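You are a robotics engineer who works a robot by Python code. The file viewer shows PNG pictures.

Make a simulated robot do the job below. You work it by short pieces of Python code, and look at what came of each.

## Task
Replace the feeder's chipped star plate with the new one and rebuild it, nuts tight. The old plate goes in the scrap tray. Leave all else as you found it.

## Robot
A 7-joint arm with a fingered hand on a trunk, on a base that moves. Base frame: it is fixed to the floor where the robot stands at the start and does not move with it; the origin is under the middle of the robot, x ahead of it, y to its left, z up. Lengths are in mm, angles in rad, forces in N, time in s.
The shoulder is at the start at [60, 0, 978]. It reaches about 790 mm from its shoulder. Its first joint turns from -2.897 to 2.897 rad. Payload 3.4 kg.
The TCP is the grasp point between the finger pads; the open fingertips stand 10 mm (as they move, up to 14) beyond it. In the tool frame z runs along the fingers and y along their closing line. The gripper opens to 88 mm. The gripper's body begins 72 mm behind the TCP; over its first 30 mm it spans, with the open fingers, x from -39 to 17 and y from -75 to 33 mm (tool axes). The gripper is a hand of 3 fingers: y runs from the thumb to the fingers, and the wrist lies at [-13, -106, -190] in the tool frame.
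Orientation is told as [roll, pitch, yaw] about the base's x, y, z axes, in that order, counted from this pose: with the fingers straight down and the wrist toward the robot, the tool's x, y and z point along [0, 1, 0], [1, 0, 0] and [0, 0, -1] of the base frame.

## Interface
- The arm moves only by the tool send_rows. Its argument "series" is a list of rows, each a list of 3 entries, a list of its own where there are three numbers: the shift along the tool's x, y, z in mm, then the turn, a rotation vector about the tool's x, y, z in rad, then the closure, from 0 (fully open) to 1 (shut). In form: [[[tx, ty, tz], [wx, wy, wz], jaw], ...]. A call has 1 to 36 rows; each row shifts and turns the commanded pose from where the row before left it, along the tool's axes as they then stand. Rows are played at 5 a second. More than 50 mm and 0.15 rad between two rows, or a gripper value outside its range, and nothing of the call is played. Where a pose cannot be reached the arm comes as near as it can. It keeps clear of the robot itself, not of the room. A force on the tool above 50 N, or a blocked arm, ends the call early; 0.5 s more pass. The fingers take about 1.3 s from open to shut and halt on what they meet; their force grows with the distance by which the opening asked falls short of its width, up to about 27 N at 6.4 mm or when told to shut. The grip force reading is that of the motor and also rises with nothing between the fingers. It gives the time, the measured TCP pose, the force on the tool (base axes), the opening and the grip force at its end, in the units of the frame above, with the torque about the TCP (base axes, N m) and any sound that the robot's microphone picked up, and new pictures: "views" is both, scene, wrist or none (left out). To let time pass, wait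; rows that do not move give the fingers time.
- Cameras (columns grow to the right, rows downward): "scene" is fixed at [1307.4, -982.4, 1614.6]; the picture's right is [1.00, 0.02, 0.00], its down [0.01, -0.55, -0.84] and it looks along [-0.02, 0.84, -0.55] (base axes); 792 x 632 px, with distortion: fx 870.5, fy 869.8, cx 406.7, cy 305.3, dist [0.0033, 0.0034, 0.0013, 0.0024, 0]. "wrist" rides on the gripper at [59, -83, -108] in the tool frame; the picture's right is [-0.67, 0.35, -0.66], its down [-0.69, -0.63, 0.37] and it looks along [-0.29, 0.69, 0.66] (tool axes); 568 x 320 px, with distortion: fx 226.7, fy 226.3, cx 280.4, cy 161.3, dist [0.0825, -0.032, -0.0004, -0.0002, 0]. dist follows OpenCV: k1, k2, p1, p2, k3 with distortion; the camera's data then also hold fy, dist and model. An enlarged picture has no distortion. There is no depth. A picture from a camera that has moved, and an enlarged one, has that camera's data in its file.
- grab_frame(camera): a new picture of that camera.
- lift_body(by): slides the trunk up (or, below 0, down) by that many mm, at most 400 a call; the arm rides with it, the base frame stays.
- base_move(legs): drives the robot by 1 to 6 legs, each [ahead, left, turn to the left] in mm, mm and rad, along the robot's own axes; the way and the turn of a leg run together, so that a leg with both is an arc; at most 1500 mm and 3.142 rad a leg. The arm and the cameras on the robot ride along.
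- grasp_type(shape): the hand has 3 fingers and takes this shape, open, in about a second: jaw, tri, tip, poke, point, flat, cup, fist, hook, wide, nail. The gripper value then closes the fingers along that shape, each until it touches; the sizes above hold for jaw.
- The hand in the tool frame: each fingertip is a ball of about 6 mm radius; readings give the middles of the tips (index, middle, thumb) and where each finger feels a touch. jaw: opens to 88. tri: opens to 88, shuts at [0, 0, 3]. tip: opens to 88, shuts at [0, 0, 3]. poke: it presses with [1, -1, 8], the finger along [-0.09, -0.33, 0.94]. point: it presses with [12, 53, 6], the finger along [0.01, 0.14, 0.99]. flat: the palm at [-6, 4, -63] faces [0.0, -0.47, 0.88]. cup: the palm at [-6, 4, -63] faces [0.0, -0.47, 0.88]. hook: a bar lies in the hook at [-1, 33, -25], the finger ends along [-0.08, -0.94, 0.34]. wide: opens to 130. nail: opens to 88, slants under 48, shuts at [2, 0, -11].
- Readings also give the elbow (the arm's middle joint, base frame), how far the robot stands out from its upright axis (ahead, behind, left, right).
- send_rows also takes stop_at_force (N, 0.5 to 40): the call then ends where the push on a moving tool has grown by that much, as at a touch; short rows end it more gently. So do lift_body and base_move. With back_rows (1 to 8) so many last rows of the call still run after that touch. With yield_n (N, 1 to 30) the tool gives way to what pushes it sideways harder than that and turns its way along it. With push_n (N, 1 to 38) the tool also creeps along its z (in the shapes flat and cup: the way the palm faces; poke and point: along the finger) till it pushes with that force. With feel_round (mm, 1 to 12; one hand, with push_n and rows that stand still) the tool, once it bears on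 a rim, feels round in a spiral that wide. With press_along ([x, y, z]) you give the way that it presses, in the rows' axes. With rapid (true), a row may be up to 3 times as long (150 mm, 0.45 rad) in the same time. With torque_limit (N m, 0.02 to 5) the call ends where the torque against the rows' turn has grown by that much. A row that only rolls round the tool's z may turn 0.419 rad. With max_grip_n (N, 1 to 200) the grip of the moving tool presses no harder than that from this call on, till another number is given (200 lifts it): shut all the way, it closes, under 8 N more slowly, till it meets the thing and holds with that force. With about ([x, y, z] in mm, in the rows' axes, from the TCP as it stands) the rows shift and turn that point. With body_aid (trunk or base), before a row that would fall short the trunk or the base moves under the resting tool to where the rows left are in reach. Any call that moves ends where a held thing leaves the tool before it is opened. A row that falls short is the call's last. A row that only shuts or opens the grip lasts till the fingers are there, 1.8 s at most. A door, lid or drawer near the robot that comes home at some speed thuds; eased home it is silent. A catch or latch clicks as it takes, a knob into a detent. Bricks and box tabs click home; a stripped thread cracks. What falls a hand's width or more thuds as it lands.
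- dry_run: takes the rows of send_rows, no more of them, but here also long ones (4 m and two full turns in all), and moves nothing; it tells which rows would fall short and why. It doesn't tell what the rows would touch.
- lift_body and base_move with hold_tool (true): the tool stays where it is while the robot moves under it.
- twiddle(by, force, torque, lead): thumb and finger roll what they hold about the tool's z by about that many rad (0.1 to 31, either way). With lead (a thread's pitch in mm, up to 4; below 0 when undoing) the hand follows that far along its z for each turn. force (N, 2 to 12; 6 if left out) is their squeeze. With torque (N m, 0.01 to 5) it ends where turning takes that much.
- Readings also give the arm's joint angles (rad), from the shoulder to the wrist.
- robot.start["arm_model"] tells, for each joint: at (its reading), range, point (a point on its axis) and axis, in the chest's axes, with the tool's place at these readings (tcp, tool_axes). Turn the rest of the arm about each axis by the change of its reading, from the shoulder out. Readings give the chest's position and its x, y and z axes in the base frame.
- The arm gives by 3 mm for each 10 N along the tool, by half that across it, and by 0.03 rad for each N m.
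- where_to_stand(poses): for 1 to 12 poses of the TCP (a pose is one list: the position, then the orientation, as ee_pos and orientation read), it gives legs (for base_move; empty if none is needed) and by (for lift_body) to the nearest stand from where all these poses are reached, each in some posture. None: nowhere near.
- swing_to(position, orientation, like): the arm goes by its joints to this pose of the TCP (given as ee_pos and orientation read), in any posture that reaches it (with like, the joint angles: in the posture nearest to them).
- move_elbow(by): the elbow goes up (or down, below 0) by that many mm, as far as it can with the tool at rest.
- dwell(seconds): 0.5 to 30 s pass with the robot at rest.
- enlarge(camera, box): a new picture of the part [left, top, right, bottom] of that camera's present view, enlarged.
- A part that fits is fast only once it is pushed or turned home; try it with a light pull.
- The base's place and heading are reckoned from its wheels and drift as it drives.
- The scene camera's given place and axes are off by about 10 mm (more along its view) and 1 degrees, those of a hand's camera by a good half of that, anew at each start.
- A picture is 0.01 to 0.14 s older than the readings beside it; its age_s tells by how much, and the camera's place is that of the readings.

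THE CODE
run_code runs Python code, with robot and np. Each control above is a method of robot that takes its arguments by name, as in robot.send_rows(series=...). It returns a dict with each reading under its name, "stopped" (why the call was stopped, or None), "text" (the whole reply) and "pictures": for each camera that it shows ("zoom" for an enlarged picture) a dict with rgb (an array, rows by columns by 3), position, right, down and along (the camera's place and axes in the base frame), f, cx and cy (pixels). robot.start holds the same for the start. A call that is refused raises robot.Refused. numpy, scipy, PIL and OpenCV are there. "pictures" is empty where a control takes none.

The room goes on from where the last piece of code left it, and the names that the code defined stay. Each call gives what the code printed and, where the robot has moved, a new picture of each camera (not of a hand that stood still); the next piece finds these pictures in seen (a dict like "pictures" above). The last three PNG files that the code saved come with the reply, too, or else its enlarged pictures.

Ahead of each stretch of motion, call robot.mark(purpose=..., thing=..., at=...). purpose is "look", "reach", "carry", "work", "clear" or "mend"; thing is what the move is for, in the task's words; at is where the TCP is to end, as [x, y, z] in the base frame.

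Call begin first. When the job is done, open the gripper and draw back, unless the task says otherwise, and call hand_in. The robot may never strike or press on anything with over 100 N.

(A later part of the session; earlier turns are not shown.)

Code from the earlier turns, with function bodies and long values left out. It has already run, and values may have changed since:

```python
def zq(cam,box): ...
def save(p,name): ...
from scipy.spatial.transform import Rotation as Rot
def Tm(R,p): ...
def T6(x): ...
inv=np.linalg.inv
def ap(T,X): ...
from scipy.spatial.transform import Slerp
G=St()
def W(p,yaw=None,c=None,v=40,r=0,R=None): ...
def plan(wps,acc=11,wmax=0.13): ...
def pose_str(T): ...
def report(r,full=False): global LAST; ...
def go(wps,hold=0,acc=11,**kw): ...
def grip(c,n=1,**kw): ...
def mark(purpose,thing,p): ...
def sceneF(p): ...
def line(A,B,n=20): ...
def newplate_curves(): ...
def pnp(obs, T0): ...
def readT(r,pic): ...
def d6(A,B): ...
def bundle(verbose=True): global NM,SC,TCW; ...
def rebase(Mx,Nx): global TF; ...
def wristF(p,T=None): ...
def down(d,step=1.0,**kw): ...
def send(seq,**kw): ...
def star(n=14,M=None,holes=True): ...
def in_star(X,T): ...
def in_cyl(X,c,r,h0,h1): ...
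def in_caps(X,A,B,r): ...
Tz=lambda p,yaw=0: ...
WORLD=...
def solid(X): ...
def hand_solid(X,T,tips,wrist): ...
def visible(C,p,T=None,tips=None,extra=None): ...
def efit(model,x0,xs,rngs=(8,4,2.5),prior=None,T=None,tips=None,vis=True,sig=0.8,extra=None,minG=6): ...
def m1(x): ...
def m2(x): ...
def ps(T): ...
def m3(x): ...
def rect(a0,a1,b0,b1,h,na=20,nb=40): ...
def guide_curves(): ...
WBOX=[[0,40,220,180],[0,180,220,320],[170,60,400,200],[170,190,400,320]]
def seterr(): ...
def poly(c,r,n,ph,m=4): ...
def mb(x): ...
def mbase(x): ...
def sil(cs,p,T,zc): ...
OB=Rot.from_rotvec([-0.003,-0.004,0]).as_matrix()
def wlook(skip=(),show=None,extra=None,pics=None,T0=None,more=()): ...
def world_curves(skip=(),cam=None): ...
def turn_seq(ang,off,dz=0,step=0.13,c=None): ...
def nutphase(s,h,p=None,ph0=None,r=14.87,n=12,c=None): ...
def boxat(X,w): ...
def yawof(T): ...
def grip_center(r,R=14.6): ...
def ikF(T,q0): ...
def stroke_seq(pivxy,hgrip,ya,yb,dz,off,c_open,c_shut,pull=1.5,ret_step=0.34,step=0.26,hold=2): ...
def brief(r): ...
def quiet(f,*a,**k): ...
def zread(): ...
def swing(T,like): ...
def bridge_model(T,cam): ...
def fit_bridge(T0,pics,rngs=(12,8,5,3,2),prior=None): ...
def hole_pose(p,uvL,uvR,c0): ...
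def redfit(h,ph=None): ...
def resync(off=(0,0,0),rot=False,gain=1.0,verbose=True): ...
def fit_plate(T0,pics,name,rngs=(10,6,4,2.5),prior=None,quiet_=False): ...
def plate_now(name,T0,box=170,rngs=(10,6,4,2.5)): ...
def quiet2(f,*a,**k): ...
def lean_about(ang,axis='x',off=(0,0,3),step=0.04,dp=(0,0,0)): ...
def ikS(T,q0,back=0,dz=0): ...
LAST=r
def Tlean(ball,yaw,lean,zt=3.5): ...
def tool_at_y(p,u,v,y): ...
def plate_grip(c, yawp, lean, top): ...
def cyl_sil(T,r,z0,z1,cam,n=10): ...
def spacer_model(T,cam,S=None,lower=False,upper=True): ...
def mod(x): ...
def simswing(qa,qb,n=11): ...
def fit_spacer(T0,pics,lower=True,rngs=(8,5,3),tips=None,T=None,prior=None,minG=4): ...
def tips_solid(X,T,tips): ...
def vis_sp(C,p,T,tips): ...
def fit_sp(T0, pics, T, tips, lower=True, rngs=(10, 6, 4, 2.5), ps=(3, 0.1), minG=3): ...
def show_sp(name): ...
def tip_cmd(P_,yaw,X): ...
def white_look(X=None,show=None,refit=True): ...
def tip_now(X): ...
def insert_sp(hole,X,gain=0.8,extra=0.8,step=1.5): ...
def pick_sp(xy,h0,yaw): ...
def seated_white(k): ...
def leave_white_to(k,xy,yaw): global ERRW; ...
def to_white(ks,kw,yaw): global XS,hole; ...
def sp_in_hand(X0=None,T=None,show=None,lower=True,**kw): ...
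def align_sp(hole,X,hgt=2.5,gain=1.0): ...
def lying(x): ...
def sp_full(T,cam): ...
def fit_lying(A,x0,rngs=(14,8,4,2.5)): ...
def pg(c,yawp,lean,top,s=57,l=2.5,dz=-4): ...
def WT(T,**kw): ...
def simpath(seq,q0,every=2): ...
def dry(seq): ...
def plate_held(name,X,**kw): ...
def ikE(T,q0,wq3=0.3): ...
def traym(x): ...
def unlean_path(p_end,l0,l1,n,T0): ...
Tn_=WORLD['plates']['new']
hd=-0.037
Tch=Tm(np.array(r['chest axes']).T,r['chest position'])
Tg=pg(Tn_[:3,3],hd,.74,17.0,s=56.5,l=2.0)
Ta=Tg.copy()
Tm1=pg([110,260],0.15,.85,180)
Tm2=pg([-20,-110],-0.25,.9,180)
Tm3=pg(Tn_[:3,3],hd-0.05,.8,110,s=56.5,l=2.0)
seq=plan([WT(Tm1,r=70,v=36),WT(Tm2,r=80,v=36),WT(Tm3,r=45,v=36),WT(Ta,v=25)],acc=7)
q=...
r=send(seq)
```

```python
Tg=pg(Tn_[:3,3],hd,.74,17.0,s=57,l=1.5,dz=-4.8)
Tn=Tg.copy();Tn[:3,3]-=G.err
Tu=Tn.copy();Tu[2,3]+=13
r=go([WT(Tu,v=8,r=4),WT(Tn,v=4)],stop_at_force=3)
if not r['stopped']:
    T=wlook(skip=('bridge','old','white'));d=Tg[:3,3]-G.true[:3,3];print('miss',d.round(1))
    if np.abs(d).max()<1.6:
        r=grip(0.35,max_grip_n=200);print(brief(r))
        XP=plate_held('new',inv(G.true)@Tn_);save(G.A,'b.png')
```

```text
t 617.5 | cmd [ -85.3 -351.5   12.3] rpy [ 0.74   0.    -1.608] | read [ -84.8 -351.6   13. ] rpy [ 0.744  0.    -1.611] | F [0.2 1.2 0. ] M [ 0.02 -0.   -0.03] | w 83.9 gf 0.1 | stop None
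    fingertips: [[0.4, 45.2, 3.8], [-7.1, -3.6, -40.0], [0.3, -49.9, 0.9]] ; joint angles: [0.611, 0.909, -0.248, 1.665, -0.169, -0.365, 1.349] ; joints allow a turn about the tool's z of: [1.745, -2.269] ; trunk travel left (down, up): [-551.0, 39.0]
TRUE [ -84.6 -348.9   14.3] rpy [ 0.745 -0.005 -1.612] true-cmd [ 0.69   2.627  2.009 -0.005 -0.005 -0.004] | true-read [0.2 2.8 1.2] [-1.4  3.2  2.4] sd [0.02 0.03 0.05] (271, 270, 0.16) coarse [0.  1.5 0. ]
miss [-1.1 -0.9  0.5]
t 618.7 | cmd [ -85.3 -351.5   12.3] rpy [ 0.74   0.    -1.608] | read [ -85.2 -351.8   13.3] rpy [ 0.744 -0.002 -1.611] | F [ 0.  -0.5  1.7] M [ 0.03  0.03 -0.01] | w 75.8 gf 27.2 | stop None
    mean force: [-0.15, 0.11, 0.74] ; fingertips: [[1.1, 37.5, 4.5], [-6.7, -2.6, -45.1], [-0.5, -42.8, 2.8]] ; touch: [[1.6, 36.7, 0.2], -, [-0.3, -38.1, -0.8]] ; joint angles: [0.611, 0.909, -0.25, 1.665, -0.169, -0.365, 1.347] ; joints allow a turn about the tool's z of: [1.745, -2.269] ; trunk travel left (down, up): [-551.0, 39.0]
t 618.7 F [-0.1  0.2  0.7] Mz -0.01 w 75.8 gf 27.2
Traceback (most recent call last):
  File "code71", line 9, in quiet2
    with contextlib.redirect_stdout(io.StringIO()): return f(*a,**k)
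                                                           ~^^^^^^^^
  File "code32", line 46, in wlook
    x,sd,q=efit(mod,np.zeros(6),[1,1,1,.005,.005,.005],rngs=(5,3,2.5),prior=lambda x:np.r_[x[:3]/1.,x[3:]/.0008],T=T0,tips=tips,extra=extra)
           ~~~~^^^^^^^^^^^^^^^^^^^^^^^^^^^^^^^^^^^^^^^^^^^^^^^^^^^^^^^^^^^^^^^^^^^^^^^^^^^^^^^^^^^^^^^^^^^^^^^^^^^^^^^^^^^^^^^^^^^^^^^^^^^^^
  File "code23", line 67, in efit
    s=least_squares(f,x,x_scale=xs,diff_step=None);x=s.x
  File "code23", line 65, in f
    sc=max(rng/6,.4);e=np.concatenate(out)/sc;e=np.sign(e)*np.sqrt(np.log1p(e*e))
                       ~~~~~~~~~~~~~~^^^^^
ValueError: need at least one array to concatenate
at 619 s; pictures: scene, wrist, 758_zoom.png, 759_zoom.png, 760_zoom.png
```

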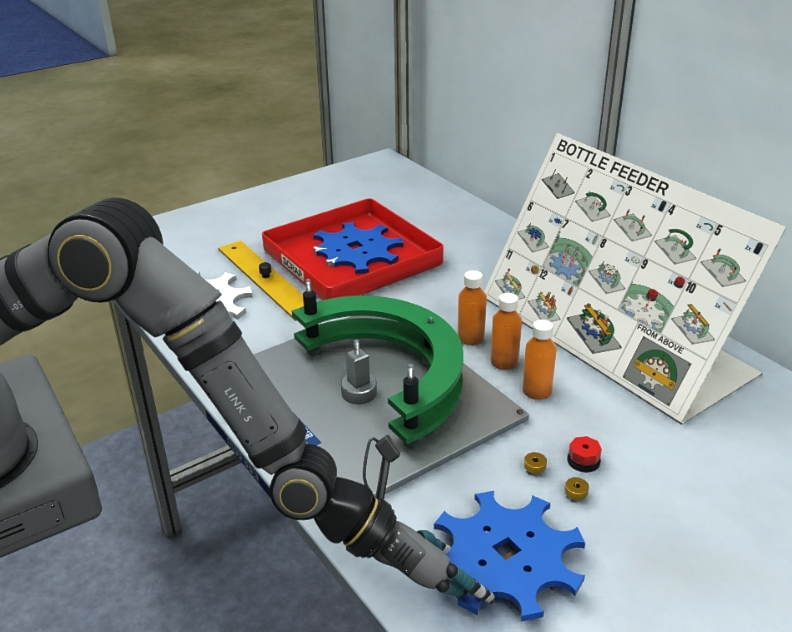

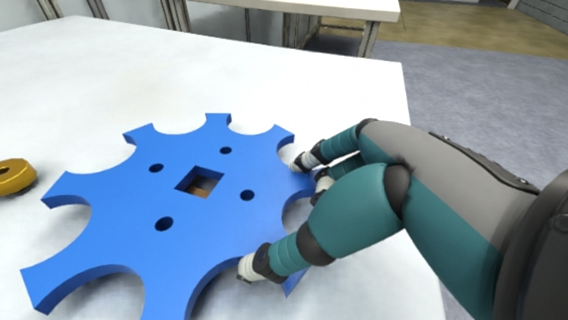

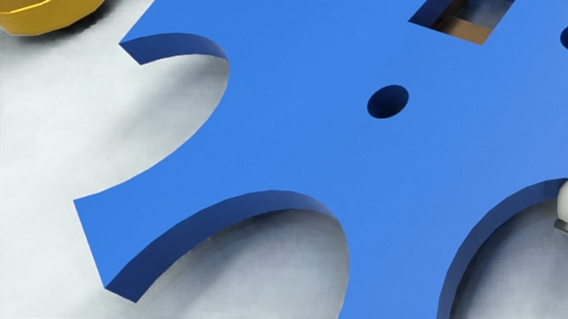

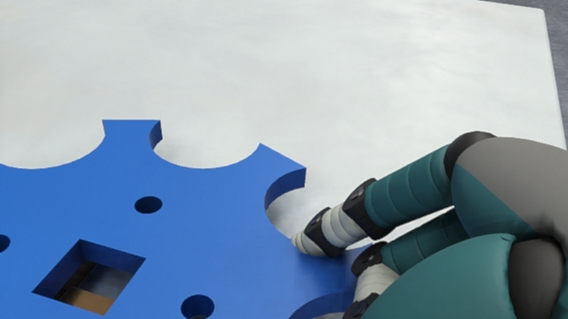

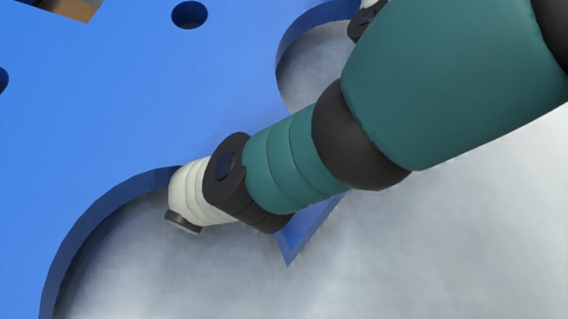

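```python
def plate_wrist(name,X,err=None):
    pics=[zq('wrist',b) for b in WBOX];A_,B_=readT(LAST,pics[0])
    T=G.cmd.copy();T[:3,3]+=G.err if err is None else err;T[:3,:3]=OB@A_[:3,:3];G.true=T;G.wp=pics
    Tp=fit_plate(T@X,[wristF(p,T) for p in pics],name,rngs=(16,10,6,3,2.5));WORLD['plates'][name]=Tp
    X=inv(T)@Tp;print('   in hand',X[:3,3].round(1),'top-TCP',round(Tp[2,3]-T[2,3],1));return X
seterr()
XP=plate_wrist('new',inv(G.true)@Tn_)
```

```text
new [ -25.7 -350.1   17. ] rpy [ 0.    -0.014 -0.012] [0.026 0.02  0.033 0.    0.    0.   ] (294, 294, 0.1)
   in hand [45.  -1.1 38. ] top-TCP 2.7
at 619 s; pictures: 763_zoom.png, 764_zoom.png, 765_zoom.png
```

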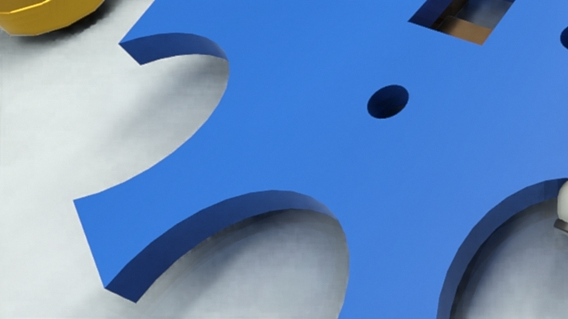

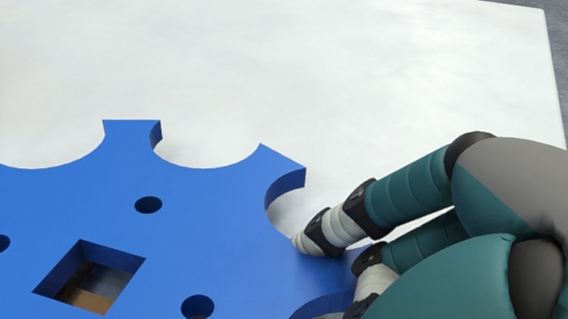

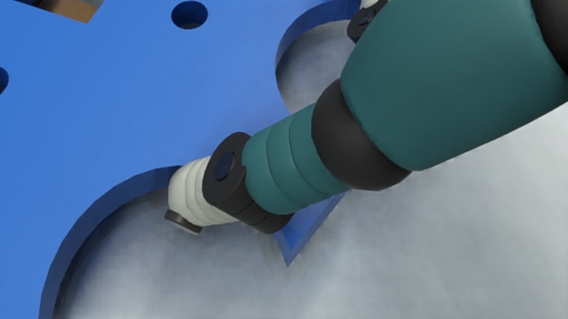

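```python
mark('carry','new star plate',[-59,0,33])
seq=lean_about(0.21,'y_tool',off=(0,0,3.5),dp=(-0.4,0,5.0))
Tl=seq[-1][0]
for k in (1.5,4,7):
    T=Tl.copy();T[2,3]+=k;seq.append((T,G.c))
seq+=[seq[-1]]*3
r=send(seq)
print(brief(r))
Xg=inv(G.cmd)@Tz(G.cmd[:3,3]+[60,-0.5,1.8],-0.012)
XP=plate_wrist('new',Xg)
save(zq('scene',boxat([-50,-350,20],220)),'b.png')
```

```text
t 621.3 | cmd [ -86.1 -351.5   23.7] rpy [ 0.95   0.    -1.608] | read [ -86.6 -350.3   23.6] rpy [ 0.948 -0.004 -1.611] | F [ 0.  -0.3 -1.6] M [-0.01  0.04  0.  ] | w 75.8 gf 27.1 | stop None
    mean force: [0.1, -0.15, -1.81] ; fingertips: [[-1.3, 38.2, 4.9], [-6.6, -1.7, -49.2], [-0.5, -42.8, 2.8]] ; touch: [[-0.7, 35.4, 0.3], [-14.8, 22.4, -22.6], [0.2, -39.0, -1.0]] ; joint angles: [0.719, 0.916, -0.166, 1.728, -0.225, -0.606, 1.428] ; joints allow a turn about the tool's z of: [2.269, -2.269] ; trunk travel left (down, up): [-551.0, 39.0]
t 621.3 F [-0.  -0.2 -1.8] Mz 0.00 w 75.8 gf 27.1
new [ -27.5 -350.6   25.1] rpy [ 0.014  0.019 -0.028] [0.036 0.025 0.036 0.    0.    0.   ] (310, 310, 0.12)
   in hand [33.2 -0.6 47.6] top-TCP -0.6
at 621 s; pictures: scene, wrist, b.png
```

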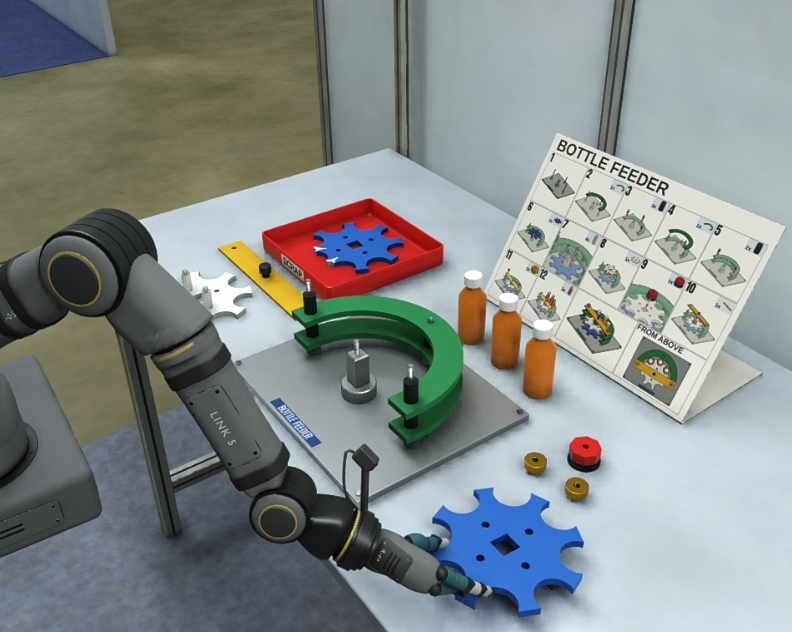

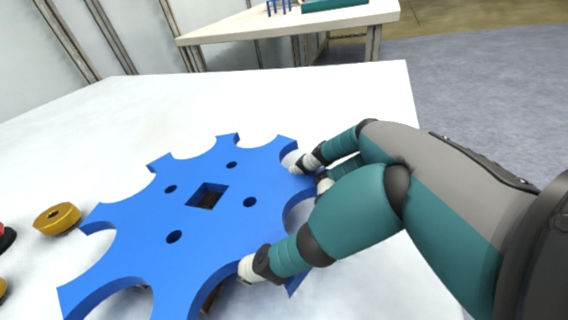

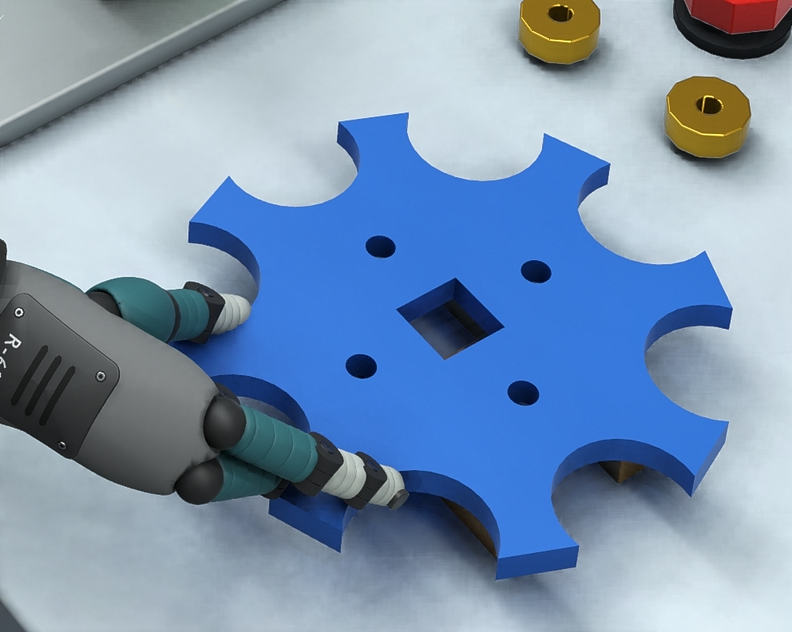

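```python
def cmd_for_plate(Tt,X,err):
    """commanded pose that puts the held plate (X in the hand) at Tt"""
    Tw=Tt@inv(X);dR=G.true[:3,:3]@G.cmd[:3,:3].T
    return Tm(dR.T@Tw[:3,:3],Tw[:3,3]-err)
Tc=cmd_for_plate(Tz([0,0,120]),XP,np.array([1.,0.5,0.5]));print(pose_str(Tc))
p0=G.cmd[:3,3].copy()
seq=plan([W([p0[0],p0[1],172],R=G.cmd[:3,:3],v=24,r=55),W([Tc[0,3],Tc[1,3],172],R=Tc[:3,:3],v=24,r=30),WT(Tc,v=14)],acc=4.5);print(len(seq))
q=simpath(seq,LAST['joint angles'],4)
r=send(seq+[seq[-1]]*2);print(brief(r))
G.err=np.array([1.,0.5,0.5])
XP=plate_held('new',XP);seterr();save(G.A,'b.png')
```

```text
[-59.   -0.4 119. ] rpy [ 0.969 -0.013 -1.58 ]
28
0 [ -86. -351.   26.] [ 0.73  0.91 -0.16  1.72 -0.24 -0.6   1.44] dq 0.01 e 0.0 [-337.  -80.  378.]
4 [ -86. -351.   79.] [ 0.74  0.75 -0.15  1.78 -0.3  -0.5   1.47] dq 0.06 e 0.0 [-355.  -64.  413.]
8 [ -84. -328.  166.] [ 0.71  0.47 -0.13  1.89 -0.33 -0.33  1.49] dq 0.07 e 0.0 [-390.  -23.  462.]
12 [ -77. -233.  172.] [ 0.35  0.29 -0.29  2.17  0.13 -0.39  1.16] dq 0.13 e 0.0 [-402.   32.  486.]
16 [ -70. -138.  172.] [ 0.06  0.16 -0.29  2.35  0.66 -0.51  0.79] dq 0.13 e 0.0 [-423.   64.  497.]
20 [-62. -43. 172.] [-0.13  0.11 -0.15  2.41  1.1  -0.69  0.56] dq 0.10 e 0.0 [-433.   82.  500.]
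24 [-59.  -0. 139.] [-0.22  0.24 -0.08  2.4   1.15 -0.82  0.66] dq 0.06 e 0.0 [-401.   96.  490.]
27 [-59.  -0. 119.] [-0.21  0.32 -0.07  2.39  1.1  -0.84  0.75] dq 0.01 e 0.0 [-383.   98.  482.]
t 627.9 | cmd [-59.   -0.4 119. ] rpy [ 0.969 -0.013 -1.58 ] | read [-60.2   1.7 121.2] rpy [ 0.97  -0.012 -1.574] | F [ 0.4  0.8 -1.8] M [-0.02  0.07  0.06] | w 75.8 gf 27.5 | stop None
    mean force: [-0.1, -0.14, -1.3] ; fingertips: [[-1.3, 38.2, 4.9], [-6.6, -1.7, -49.2], [-0.7, -41.8, 3.2]] ; touch: [[-1.5, 37.2, 1.6], [-15.2, 22.8, -22.1], [-0.9, -38.3, -0.4]] ; joint angles: [-0.274, 0.319, -0.131, 2.395, 1.096, -0.833, 0.768] ; joints allow a turn about the tool's z of: [1.396, -6.283] ; trunk travel left (down, up): [-551.0, 39.0]
t 627.9 F [-0.2 -0.1 -1.3] Mz 0.06 w 75.8 gf 27.5
new [ -1.4   1.9 116.6] rpy [0.001 0.049 0.017] [0.021 0.014 0.018 0.    0.    0.   ] (489, 423, 0.25)
   hand [-59.2   1.  120.1] rpy [ 0.972 -0.016 -1.574] true-cmd [-0.2  1.4  1.1] in hand [29.7 -1.2 49.7]
at 628 s; pictures: scene, wrist, b.png
```

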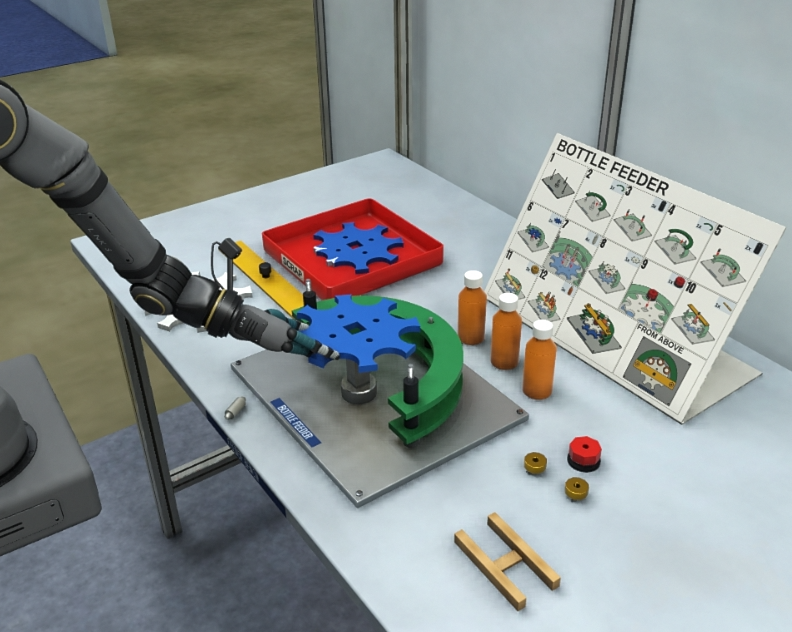

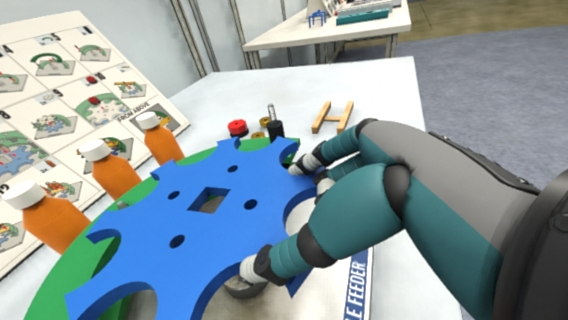

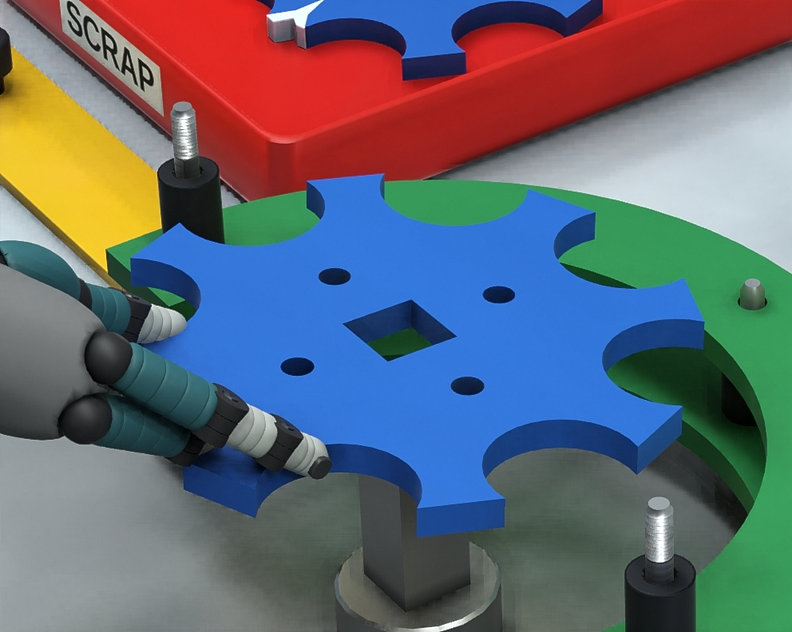

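```python
A=zq('scene',boxat([0,0,35],132));pz=sceneF(A)
def shm(x):
    T=Tz([x[0],x[1],0],x[2]);w=x[3]
    cs=[line([-w,w,28],[-w,w,52],12),line([-w,-w,28],[-w,-w,45],10),line([w,-w,28],[w,-w,45],10),line([-w,w-2,24.6],[-w,-w+2,24.6],10),line([-w+2,-w,24.6],[w-2,-w,24.6],10)]
    return [(pz,[ap(T,c) for c in cs])]
x,sd,q=efit(shm,[0,0,0,11.9],[1,1,.01,1],rngs=(5,3,2.5),vis=False,minG=2);print('shaft',x.round(3),sd.round(3),q)
Tc=cmd_for_plate(Tz([0,0,88.5]),XP,G.err);print(pose_str(Tc))
Tu=Tc.copy();Tu[2,3]+=20
r=go([WT(Tu,v=6,r=5),WT(Tc,v=6)],acc=3,hold=2);print(brief(r))
XP=plate_held('new',XP);seterr();save(G.A,'b.png')
```

```text
shaft [-0.427 -0.517  0.001 11.864] [0.039 0.061 0.002 0.019] (47, 45, 0.11)
[-57.8  -1.3  88. ] rpy [ 1.018 -0.014 -1.598]
t 630.0 | cmd [-57.8  -1.3  88. ] rpy [ 1.018 -0.014 -1.598] | read [-57.7  -1.3  89.6] rpy [ 1.022 -0.009 -1.6  ] | F [ 0.3  0.4 -2. ] M [ 0.01  0.11 -0.03] | w 75.8 gf 27.4 | stop None
    mean force: [-0.17, -0.3, -1.46] ; fingertips: [[-1.3, 38.2, 4.9], [-6.6, -1.7, -49.2], [-0.7, -41.8, 3.2]] ; touch: [[-0.8, 35.9, 2.4], [-15.0, 22.9, -22.3], [-1.2, -38.0, -0.4]] ; joint angles: [-0.269, 0.476, -0.117, 2.367, 1.012, -0.925, 0.96] ; joints allow a turn about the tool's z of: [4.189, -4.712] ; trunk travel left (down, up): [-551.0, 39.0]
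t 630.0 F [-0.3 -0.1 -1.5] Mz -0.03 w 75.8 gf 27.4
new [ 0.9 -2.3 89.2] rpy [ 0.003  0.005 -0.011] [0.019 0.017 0.016 0.    0.    0.   ] (489, 445, 0.27)
   hand [-56.7  -2.4  89.3] rpy [ 1.024 -0.013 -1.599] true-cmd [ 1.1 -1.1  1.3] in hand [29.9 -1.7 49.2]
at 630 s; pictures: scene, wrist, b.png
```

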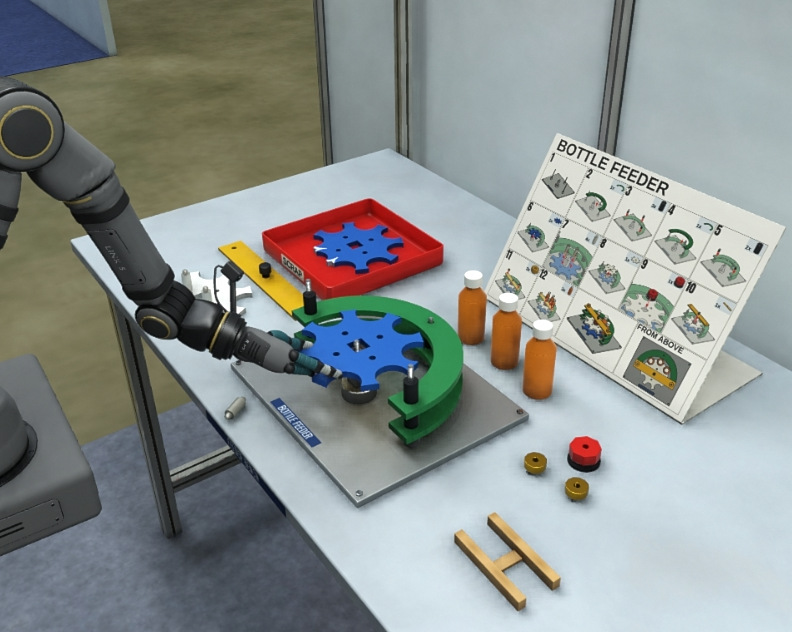

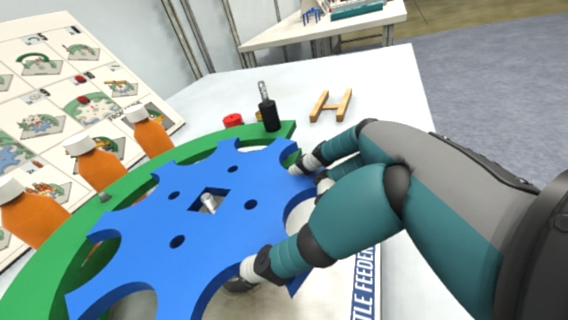

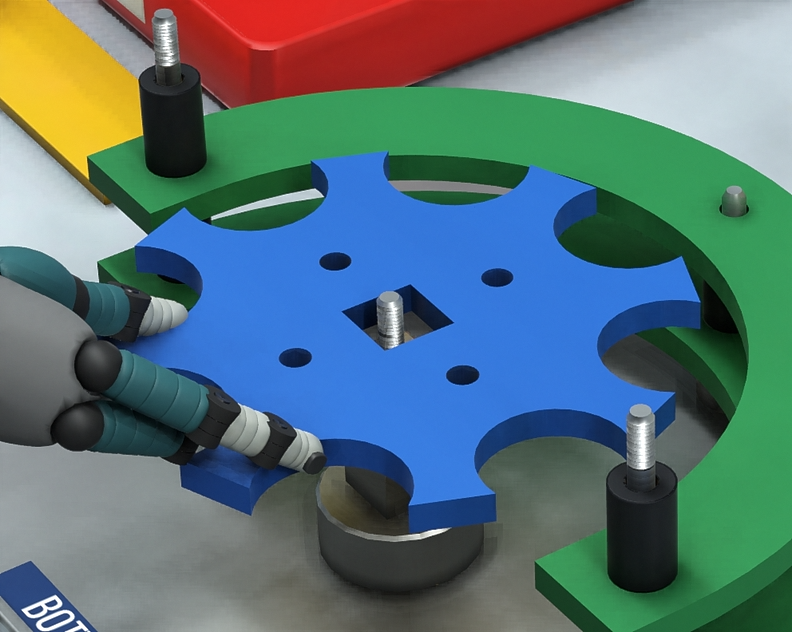

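```python
Tc=cmd_for_plate(Tz([0,-0.2,86]),XP,G.err);print(pose_str(Tc))
r=go([WT(Tc,v=2)],acc=3,hold=2);print(brief(r))
XP=plate_held('new',XP);seterr()
```

```text
[-58.7   0.2  84.5] rpy [ 1.023 -0.016 -1.587]
t 631.1 | cmd [-58.7   0.2  84.5] rpy [ 1.023 -0.016 -1.587] | read [-59.8   0.2  85.7] rpy [ 1.025 -0.018 -1.591] | F [ 0.8 -0.2 -1.8] M [0.01 0.09 0.02] | w 75.8 gf 27.6 | stop None
    mean force: [-0.23, 0.12, -1.49] ; fingertips: [[-0.2, 38.2, 5.4], [-6.6, -1.7, -49.2], [-0.7, -41.8, 3.2]] ; touch: [[-0.7, 35.8, 2.1], [-15.5, 22.8, -22.2], [-1.1, -38.1, -0.1]] ; joint angles: [-0.271, 0.494, -0.115, 2.372, 0.991, -0.942, 0.986] ; joints allow a turn about the tool's z of: [4.189, -4.712] ; trunk travel left (down, up): [-551.0, 39.0]
t 631.1 F [-0.1  0.2 -1.5] Mz 0.02 w 75.8 gf 27.6
new [ 0.1 -0.1 87.2] rpy [-0.015 -0.026  0.007] [0.018 0.015 0.015 0.    0.    0.   ] (504, 476, 0.28)
   hand [-58.5  -0.5  85.9] rpy [ 1.026 -0.021 -1.592] true-cmd [ 0.2 -0.7  1.3] in hand [31.5 -1.6 49.3]
at 631 s; pictures: scene, wrist, 791_zoom.png, 792_zoom.png, 793_zoom.png
```

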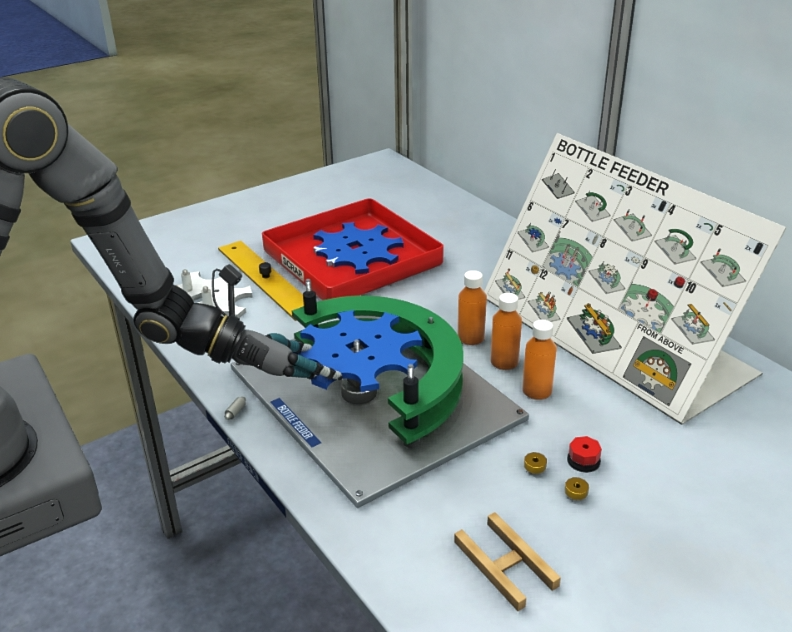

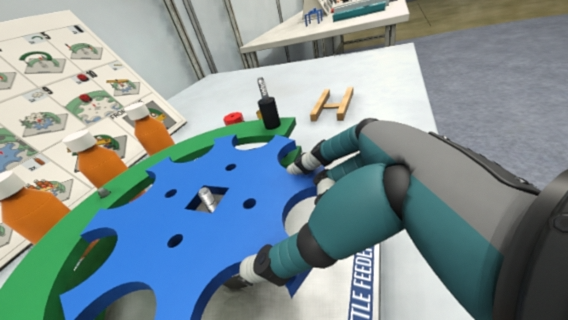

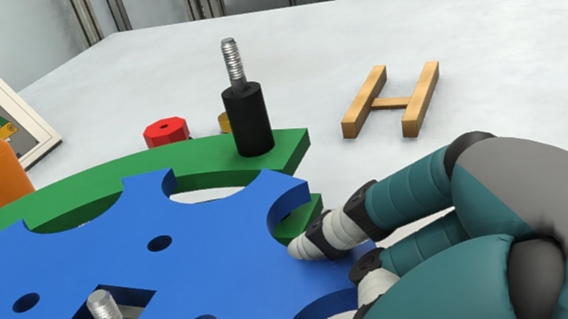

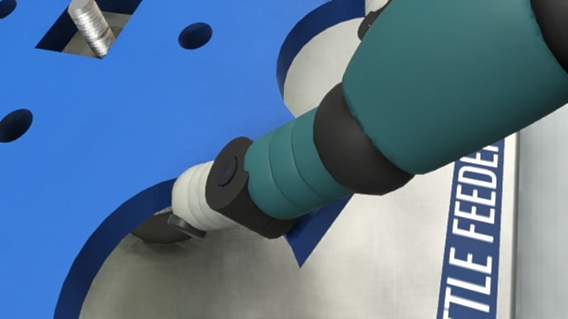

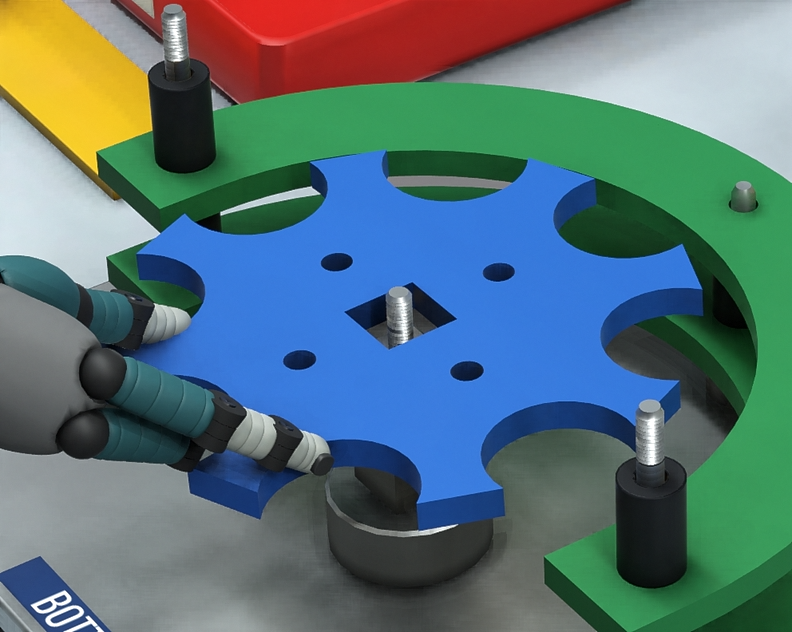

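```python
Tc=cmd_for_plate(Tz([0,-0.1,70])@T6(np.array([0,0,0,-0.005,-0.010,0.003])),XP,G.err);print(pose_str(Tc))
T0=G.cmd.copy();seq=[];n=11
sl=Slerp([0,1],Rot.from_matrix([T0[:3,:3],Tc[:3,:3]]))
for i in range(1,n+1):
    f=min(1,i/2);p=T0[:3,3]+(Tc[:3,3]-T0[:3,3])*[f,f,i/n];seq.append((Tm(sl(f).as_matrix(),p),G.c))
r=send(seq+[seq[-1]]*3,stop_at_force=2.2);print(brief(r))
XP=plate_held('new',XP);seterr();save(G.A,'b.png')
```

```text
[-58.8   0.4  68.3] rpy [ 1.006 -0.007 -1.591]
t 633.3 | cmd [-58.8   0.4  78.2] rpy [ 1.006 -0.007 -1.591] | read [-60.    0.6  78.2] rpy [ 1.007 -0.006 -1.591] | F [-0.9  0.5  0.5] M [-0.    0.05 -0.04] | w 76.2 gf 26.8 | stop stopped in row 9: the force on the tool changed by as much as was asked; the commanded pose now lies on the row's line, as far along as the tool got
    fingertips: [[1.0, 38.4, 4.8], [-6.6, -1.7, -49.2], [1.6, -41.5, 3.4]] ; touch: [[0.1, 36.1, 2.5], -, [0.5, -38.6, -0.7]] ; joint angles: [-0.265, 0.511, -0.113, 2.361, 0.991, -0.927, 0.988] ; joints allow a turn about the tool's z of: [4.189, -4.538] ; trunk travel left (down, up): [-552.0, 38.0] ; stopped in row 9: the force on the tool changed by as much as was asked; the commanded pose now lies on the row's line, as far along as the tool got
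t 633.3 F [-0.9  0.5  0.5] Mz -0.04 w 76.2 gf 26.8
new [ 0.1 -0.3 83. ] rpy [ 0.005 -0.063 -0.004] [0.018 0.013 0.014 0.    0.    0.   ] (507, 494, 0.24)
   hand [-58.8  -0.2  78.4] rpy [ 1.008 -0.01  -1.592] true-cmd [-0.1 -0.6  0.1] in hand [35.3 -1.1 47.4]
at 633 s; pictures: scene, wrist, b.png
```

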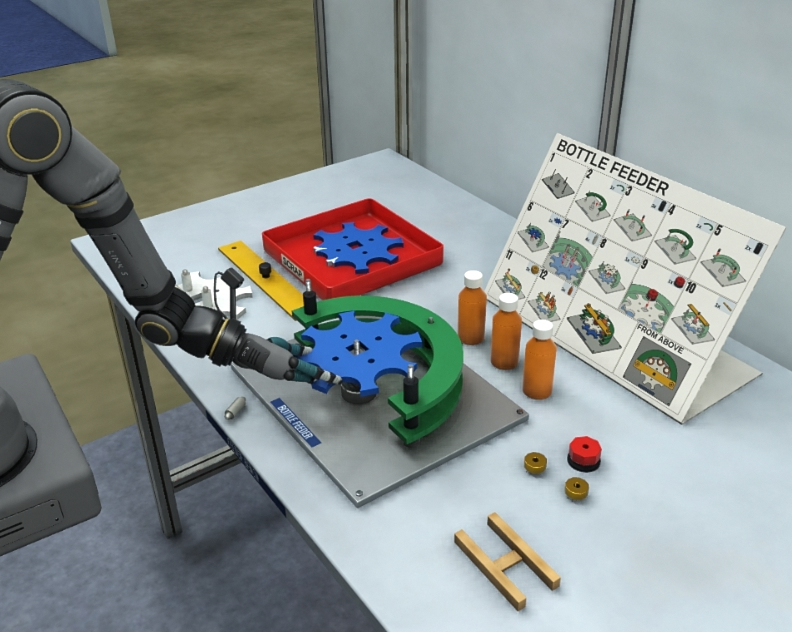

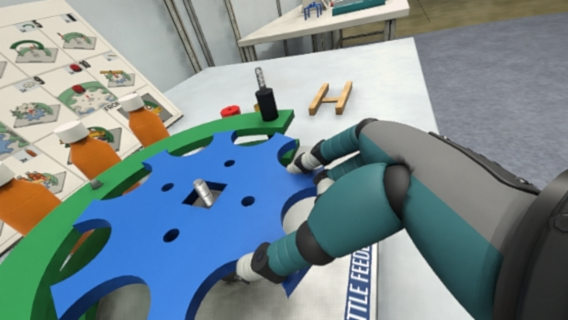

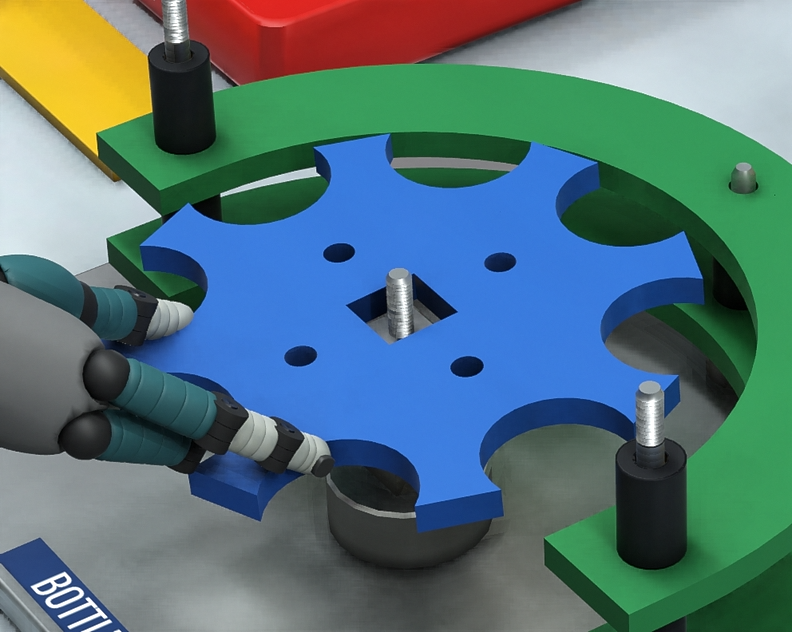

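```python
seq=[]
for f in (0.5,1):
    T=G.cmd.copy();T[:3,3]+=np.array([-1.2,0.3,0.6])*f;seq.append((T,G.c))
r=send(seq+[seq[-1]]*3);print(brief(r))
XP=plate_held('new',XP);seterr();save(G.A,'b.png')
```

```text
t 634.4 | cmd [-60.    0.7  78.8] rpy [ 1.006 -0.007 -1.591] | read [-59.9   1.1  77.4] rpy [ 1.007 -0.003 -1.592] | F [-0.1 -0.4 -0.8] M [0.01 0.09 0.02] | w 76.4 gf 26.9 | stop None
    mean force: [-0.06, 0.05, -1.81] ; fingertips: [[-0.5, 37.5, 4.3], [-6.6, -1.7, -49.2], [1.6, -41.5, 3.4]] ; touch: [[0.8, 36.1, 2.6], [-15.0, 21.7, -22.0], [-0.4, -38.4, 0.9]] ; joint angles: [-0.267, 0.508, -0.112, 2.367, 0.993, -0.927, 0.986] ; joints allow a turn about the tool's z of: [4.189, -4.538] ; trunk travel left (down, up): [-552.0, 38.0]
t 634.4 F [-0.   0.1 -1.8] Mz 0.02 w 76.4 gf 26.9
new [-0.5  0.2 79.3] rpy [ 0.012 -0.013 -0.004] [0.016 0.013 0.015 0.    0.    0.   ] (511, 507, 0.22)
   hand [-59.5   0.3  78.3] rpy [ 1.005 -0.009 -1.592] true-cmd [ 0.4 -0.5 -0.6] in hand [32.5 -1.1 49.3]
at 634 s; pictures: scene, wrist, b.png
```

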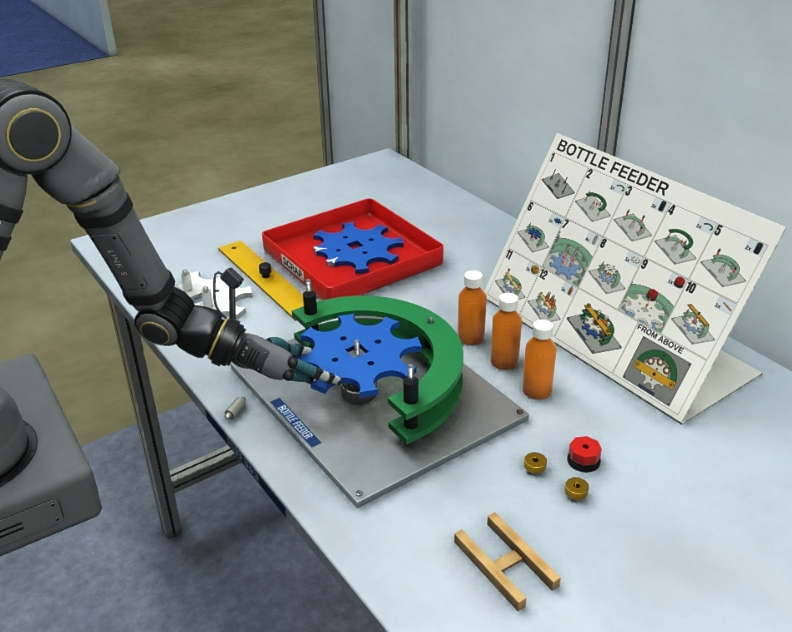

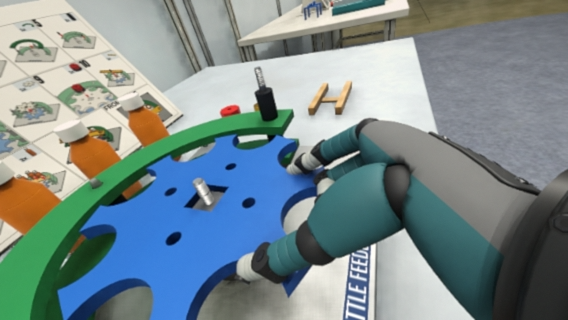

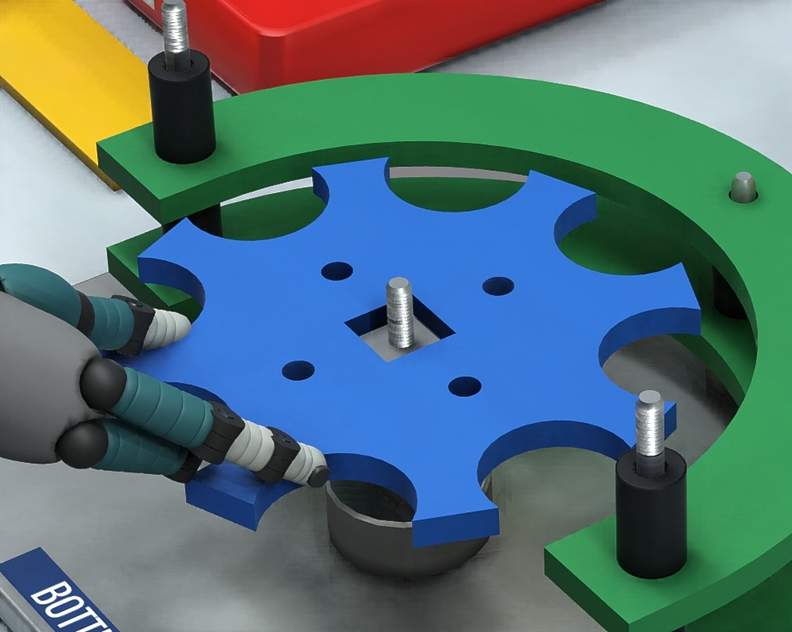

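```python
r=down(47,2.5,stop_at_force=2.3);print(brief(r))
XP=plate_held('new',XP);seterr();save(G.A,'b.png')
```

```text
t 639.0 | cmd [-60.    0.7  32.9] rpy [ 1.006 -0.007 -1.591] | read [-60.9  -0.4  32.9] rpy [ 1.007 -0.005 -1.591] | F [ 0.  -1.  -0.8] M [ 0.01  0.05 -0.04] | w 76.5 gf 27.1 | stop stopped in row 19: the force on the tool changed by as much as was asked; the commanded pose now lies on the row's line, as far along as the tool got
    fingertips: [[0.3, 36.6, 4.3], [-6.6, -1.7, -49.2], [-0.3, -42.6, 2.6]] ; touch: [[1.0, 36.9, 3.1], [-16.0, 21.9, -22.1], [-0.6, -38.7, -0.3]] ; joint angles: [-0.255, 0.7, -0.098, 2.3, 0.932, -0.995, 1.117] ; joints allow a turn about the tool's z of: [4.014, -2.618] ; trunk travel left (down, up): [-552.0, 38.0] ; stopped in row 19: the force on the tool changed by as much as was asked; the commanded pose now lies on the row's line, as far along as the tool got
t 639.0 F [ 0.  -1.  -0.8] Mz -0.04 w 76.5 gf 27.1
new [-0.7  0.2 34.8] rpy [ 0.002 -0.023  0.008] [0.021 0.017 0.018 0.    0.    0.   ] (374, 363, 0.27)
   hand [-59.6  -1.   33.1] rpy [ 1.007 -0.009 -1.591] true-cmd [ 0.3 -1.7  0.1] in hand [33.  -2.4 48.9]
at 639 s; pictures: scene, wrist, b.png
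```

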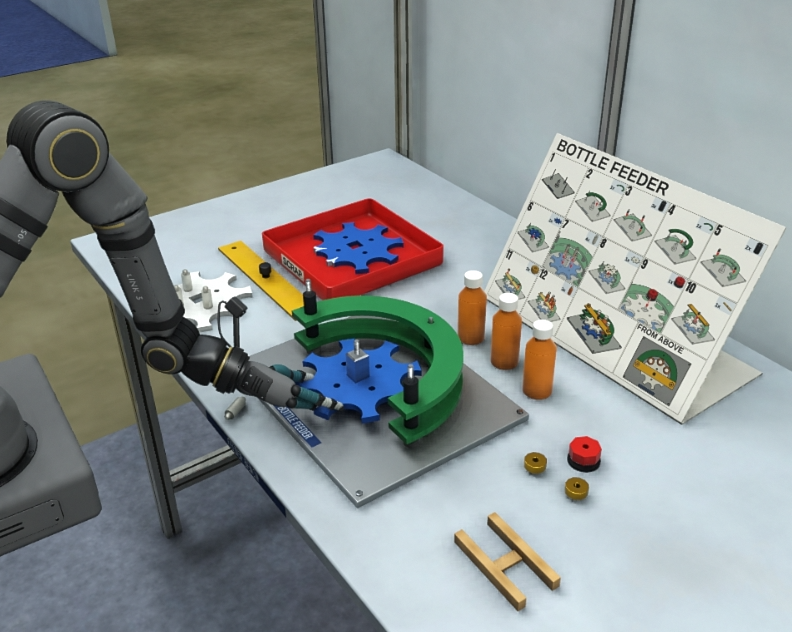

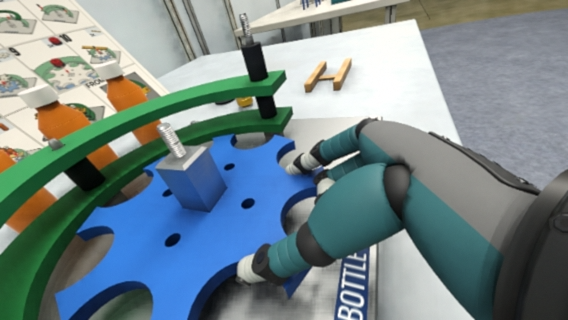

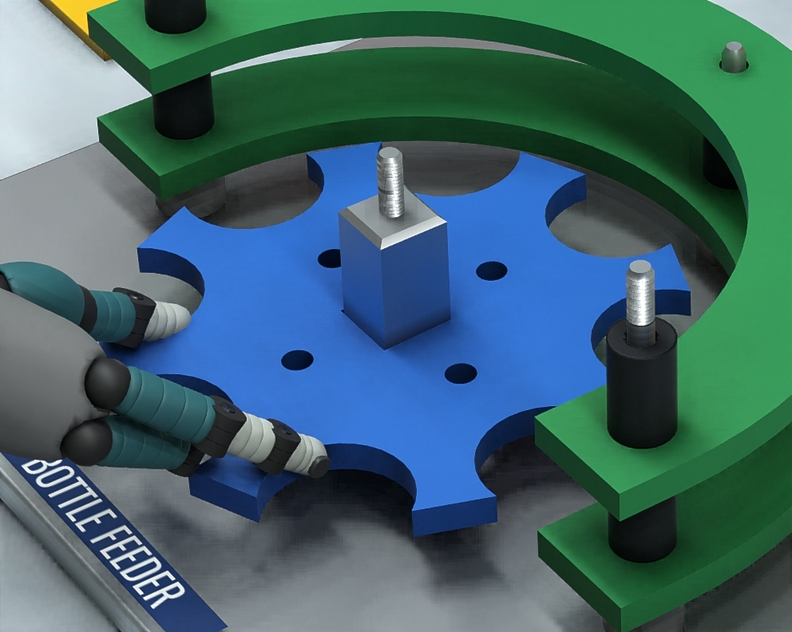

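```python
mark('clear','new star plate',G.cmd[:3,3]+[-20,0,50])
seq=lean_about(-0.12,'y_tool',off=(0,0,3.5),dp=(0.3,0.5,0.8),step=0.04)
r=send(seq)
r=robot.grasp_type(shape='tip');G.c=0;report(r)
Tp=plate_now('new',Tz([0,0,34.1]));save(G.A,'b.png')
```

```text
t 640.2 | cmd [-59.4   1.2  34.1] rpy [ 0.886 -0.007 -1.591] | read [-59.4   0.1  33. ] rpy [ 0.893 -0.004 -1.589] | F [ 0.3 -1.6 -0.5] M [-0.04  0.01 -0.1 ] | w 76.8 gf 26.5 | stop None
    fingertips: [[0.3, 36.6, 4.3], [-6.6, -1.7, -49.2], [-0.3, -42.6, 2.6]] ; touch: [[1.5, 35.2, 3.3], -, [0.4, -39.8, 0.0]] ; joint angles: [-0.255, 0.632, -0.105, 2.288, 1.03, -0.871, 0.93] ; joints allow a turn about the tool's z of: [4.363, -4.538] ; trunk travel left (down, up): [-552.0, 38.0]
t 641.1 | cmd [-59.4   1.2  34.1] rpy [ 0.886 -0.007 -1.591] | read [-60.6   1.1  33.7] rpy [ 0.893 -0.003 -1.589] | F [-0.5 -0.3  0.1] M [-0.01 -0.02 -0.01] | w 79.0 gf 0.0 | stop None
    fingertips: [[1.3, 41.4, 4.0], [-6.6, -1.7, -49.2], [-0.8, -46.3, 1.5]] ; touch: [[-0.1, 35.4, 1.9], -, -] ; joint angles: [-0.255, 0.632, -0.105, 2.288, 1.028, -0.869, 0.932] ; trunk travel left (down, up): [-552.0, 38.0]
new [-2.1  0.9 34.5] rpy [ 0.001 -0.005 -0.021] [0.037 0.02  0.031 0.    0.    0.   ] (264, 239, 0.26)
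   hand [-61.4   1.   34.6] rpy [ 0.894 -0.006 -1.589] plate in hand [37.1 -1.  46.3] rel tilt [-0.682  0.71   1.449]
at 642 s; pictures: scene, wrist, b.png
```

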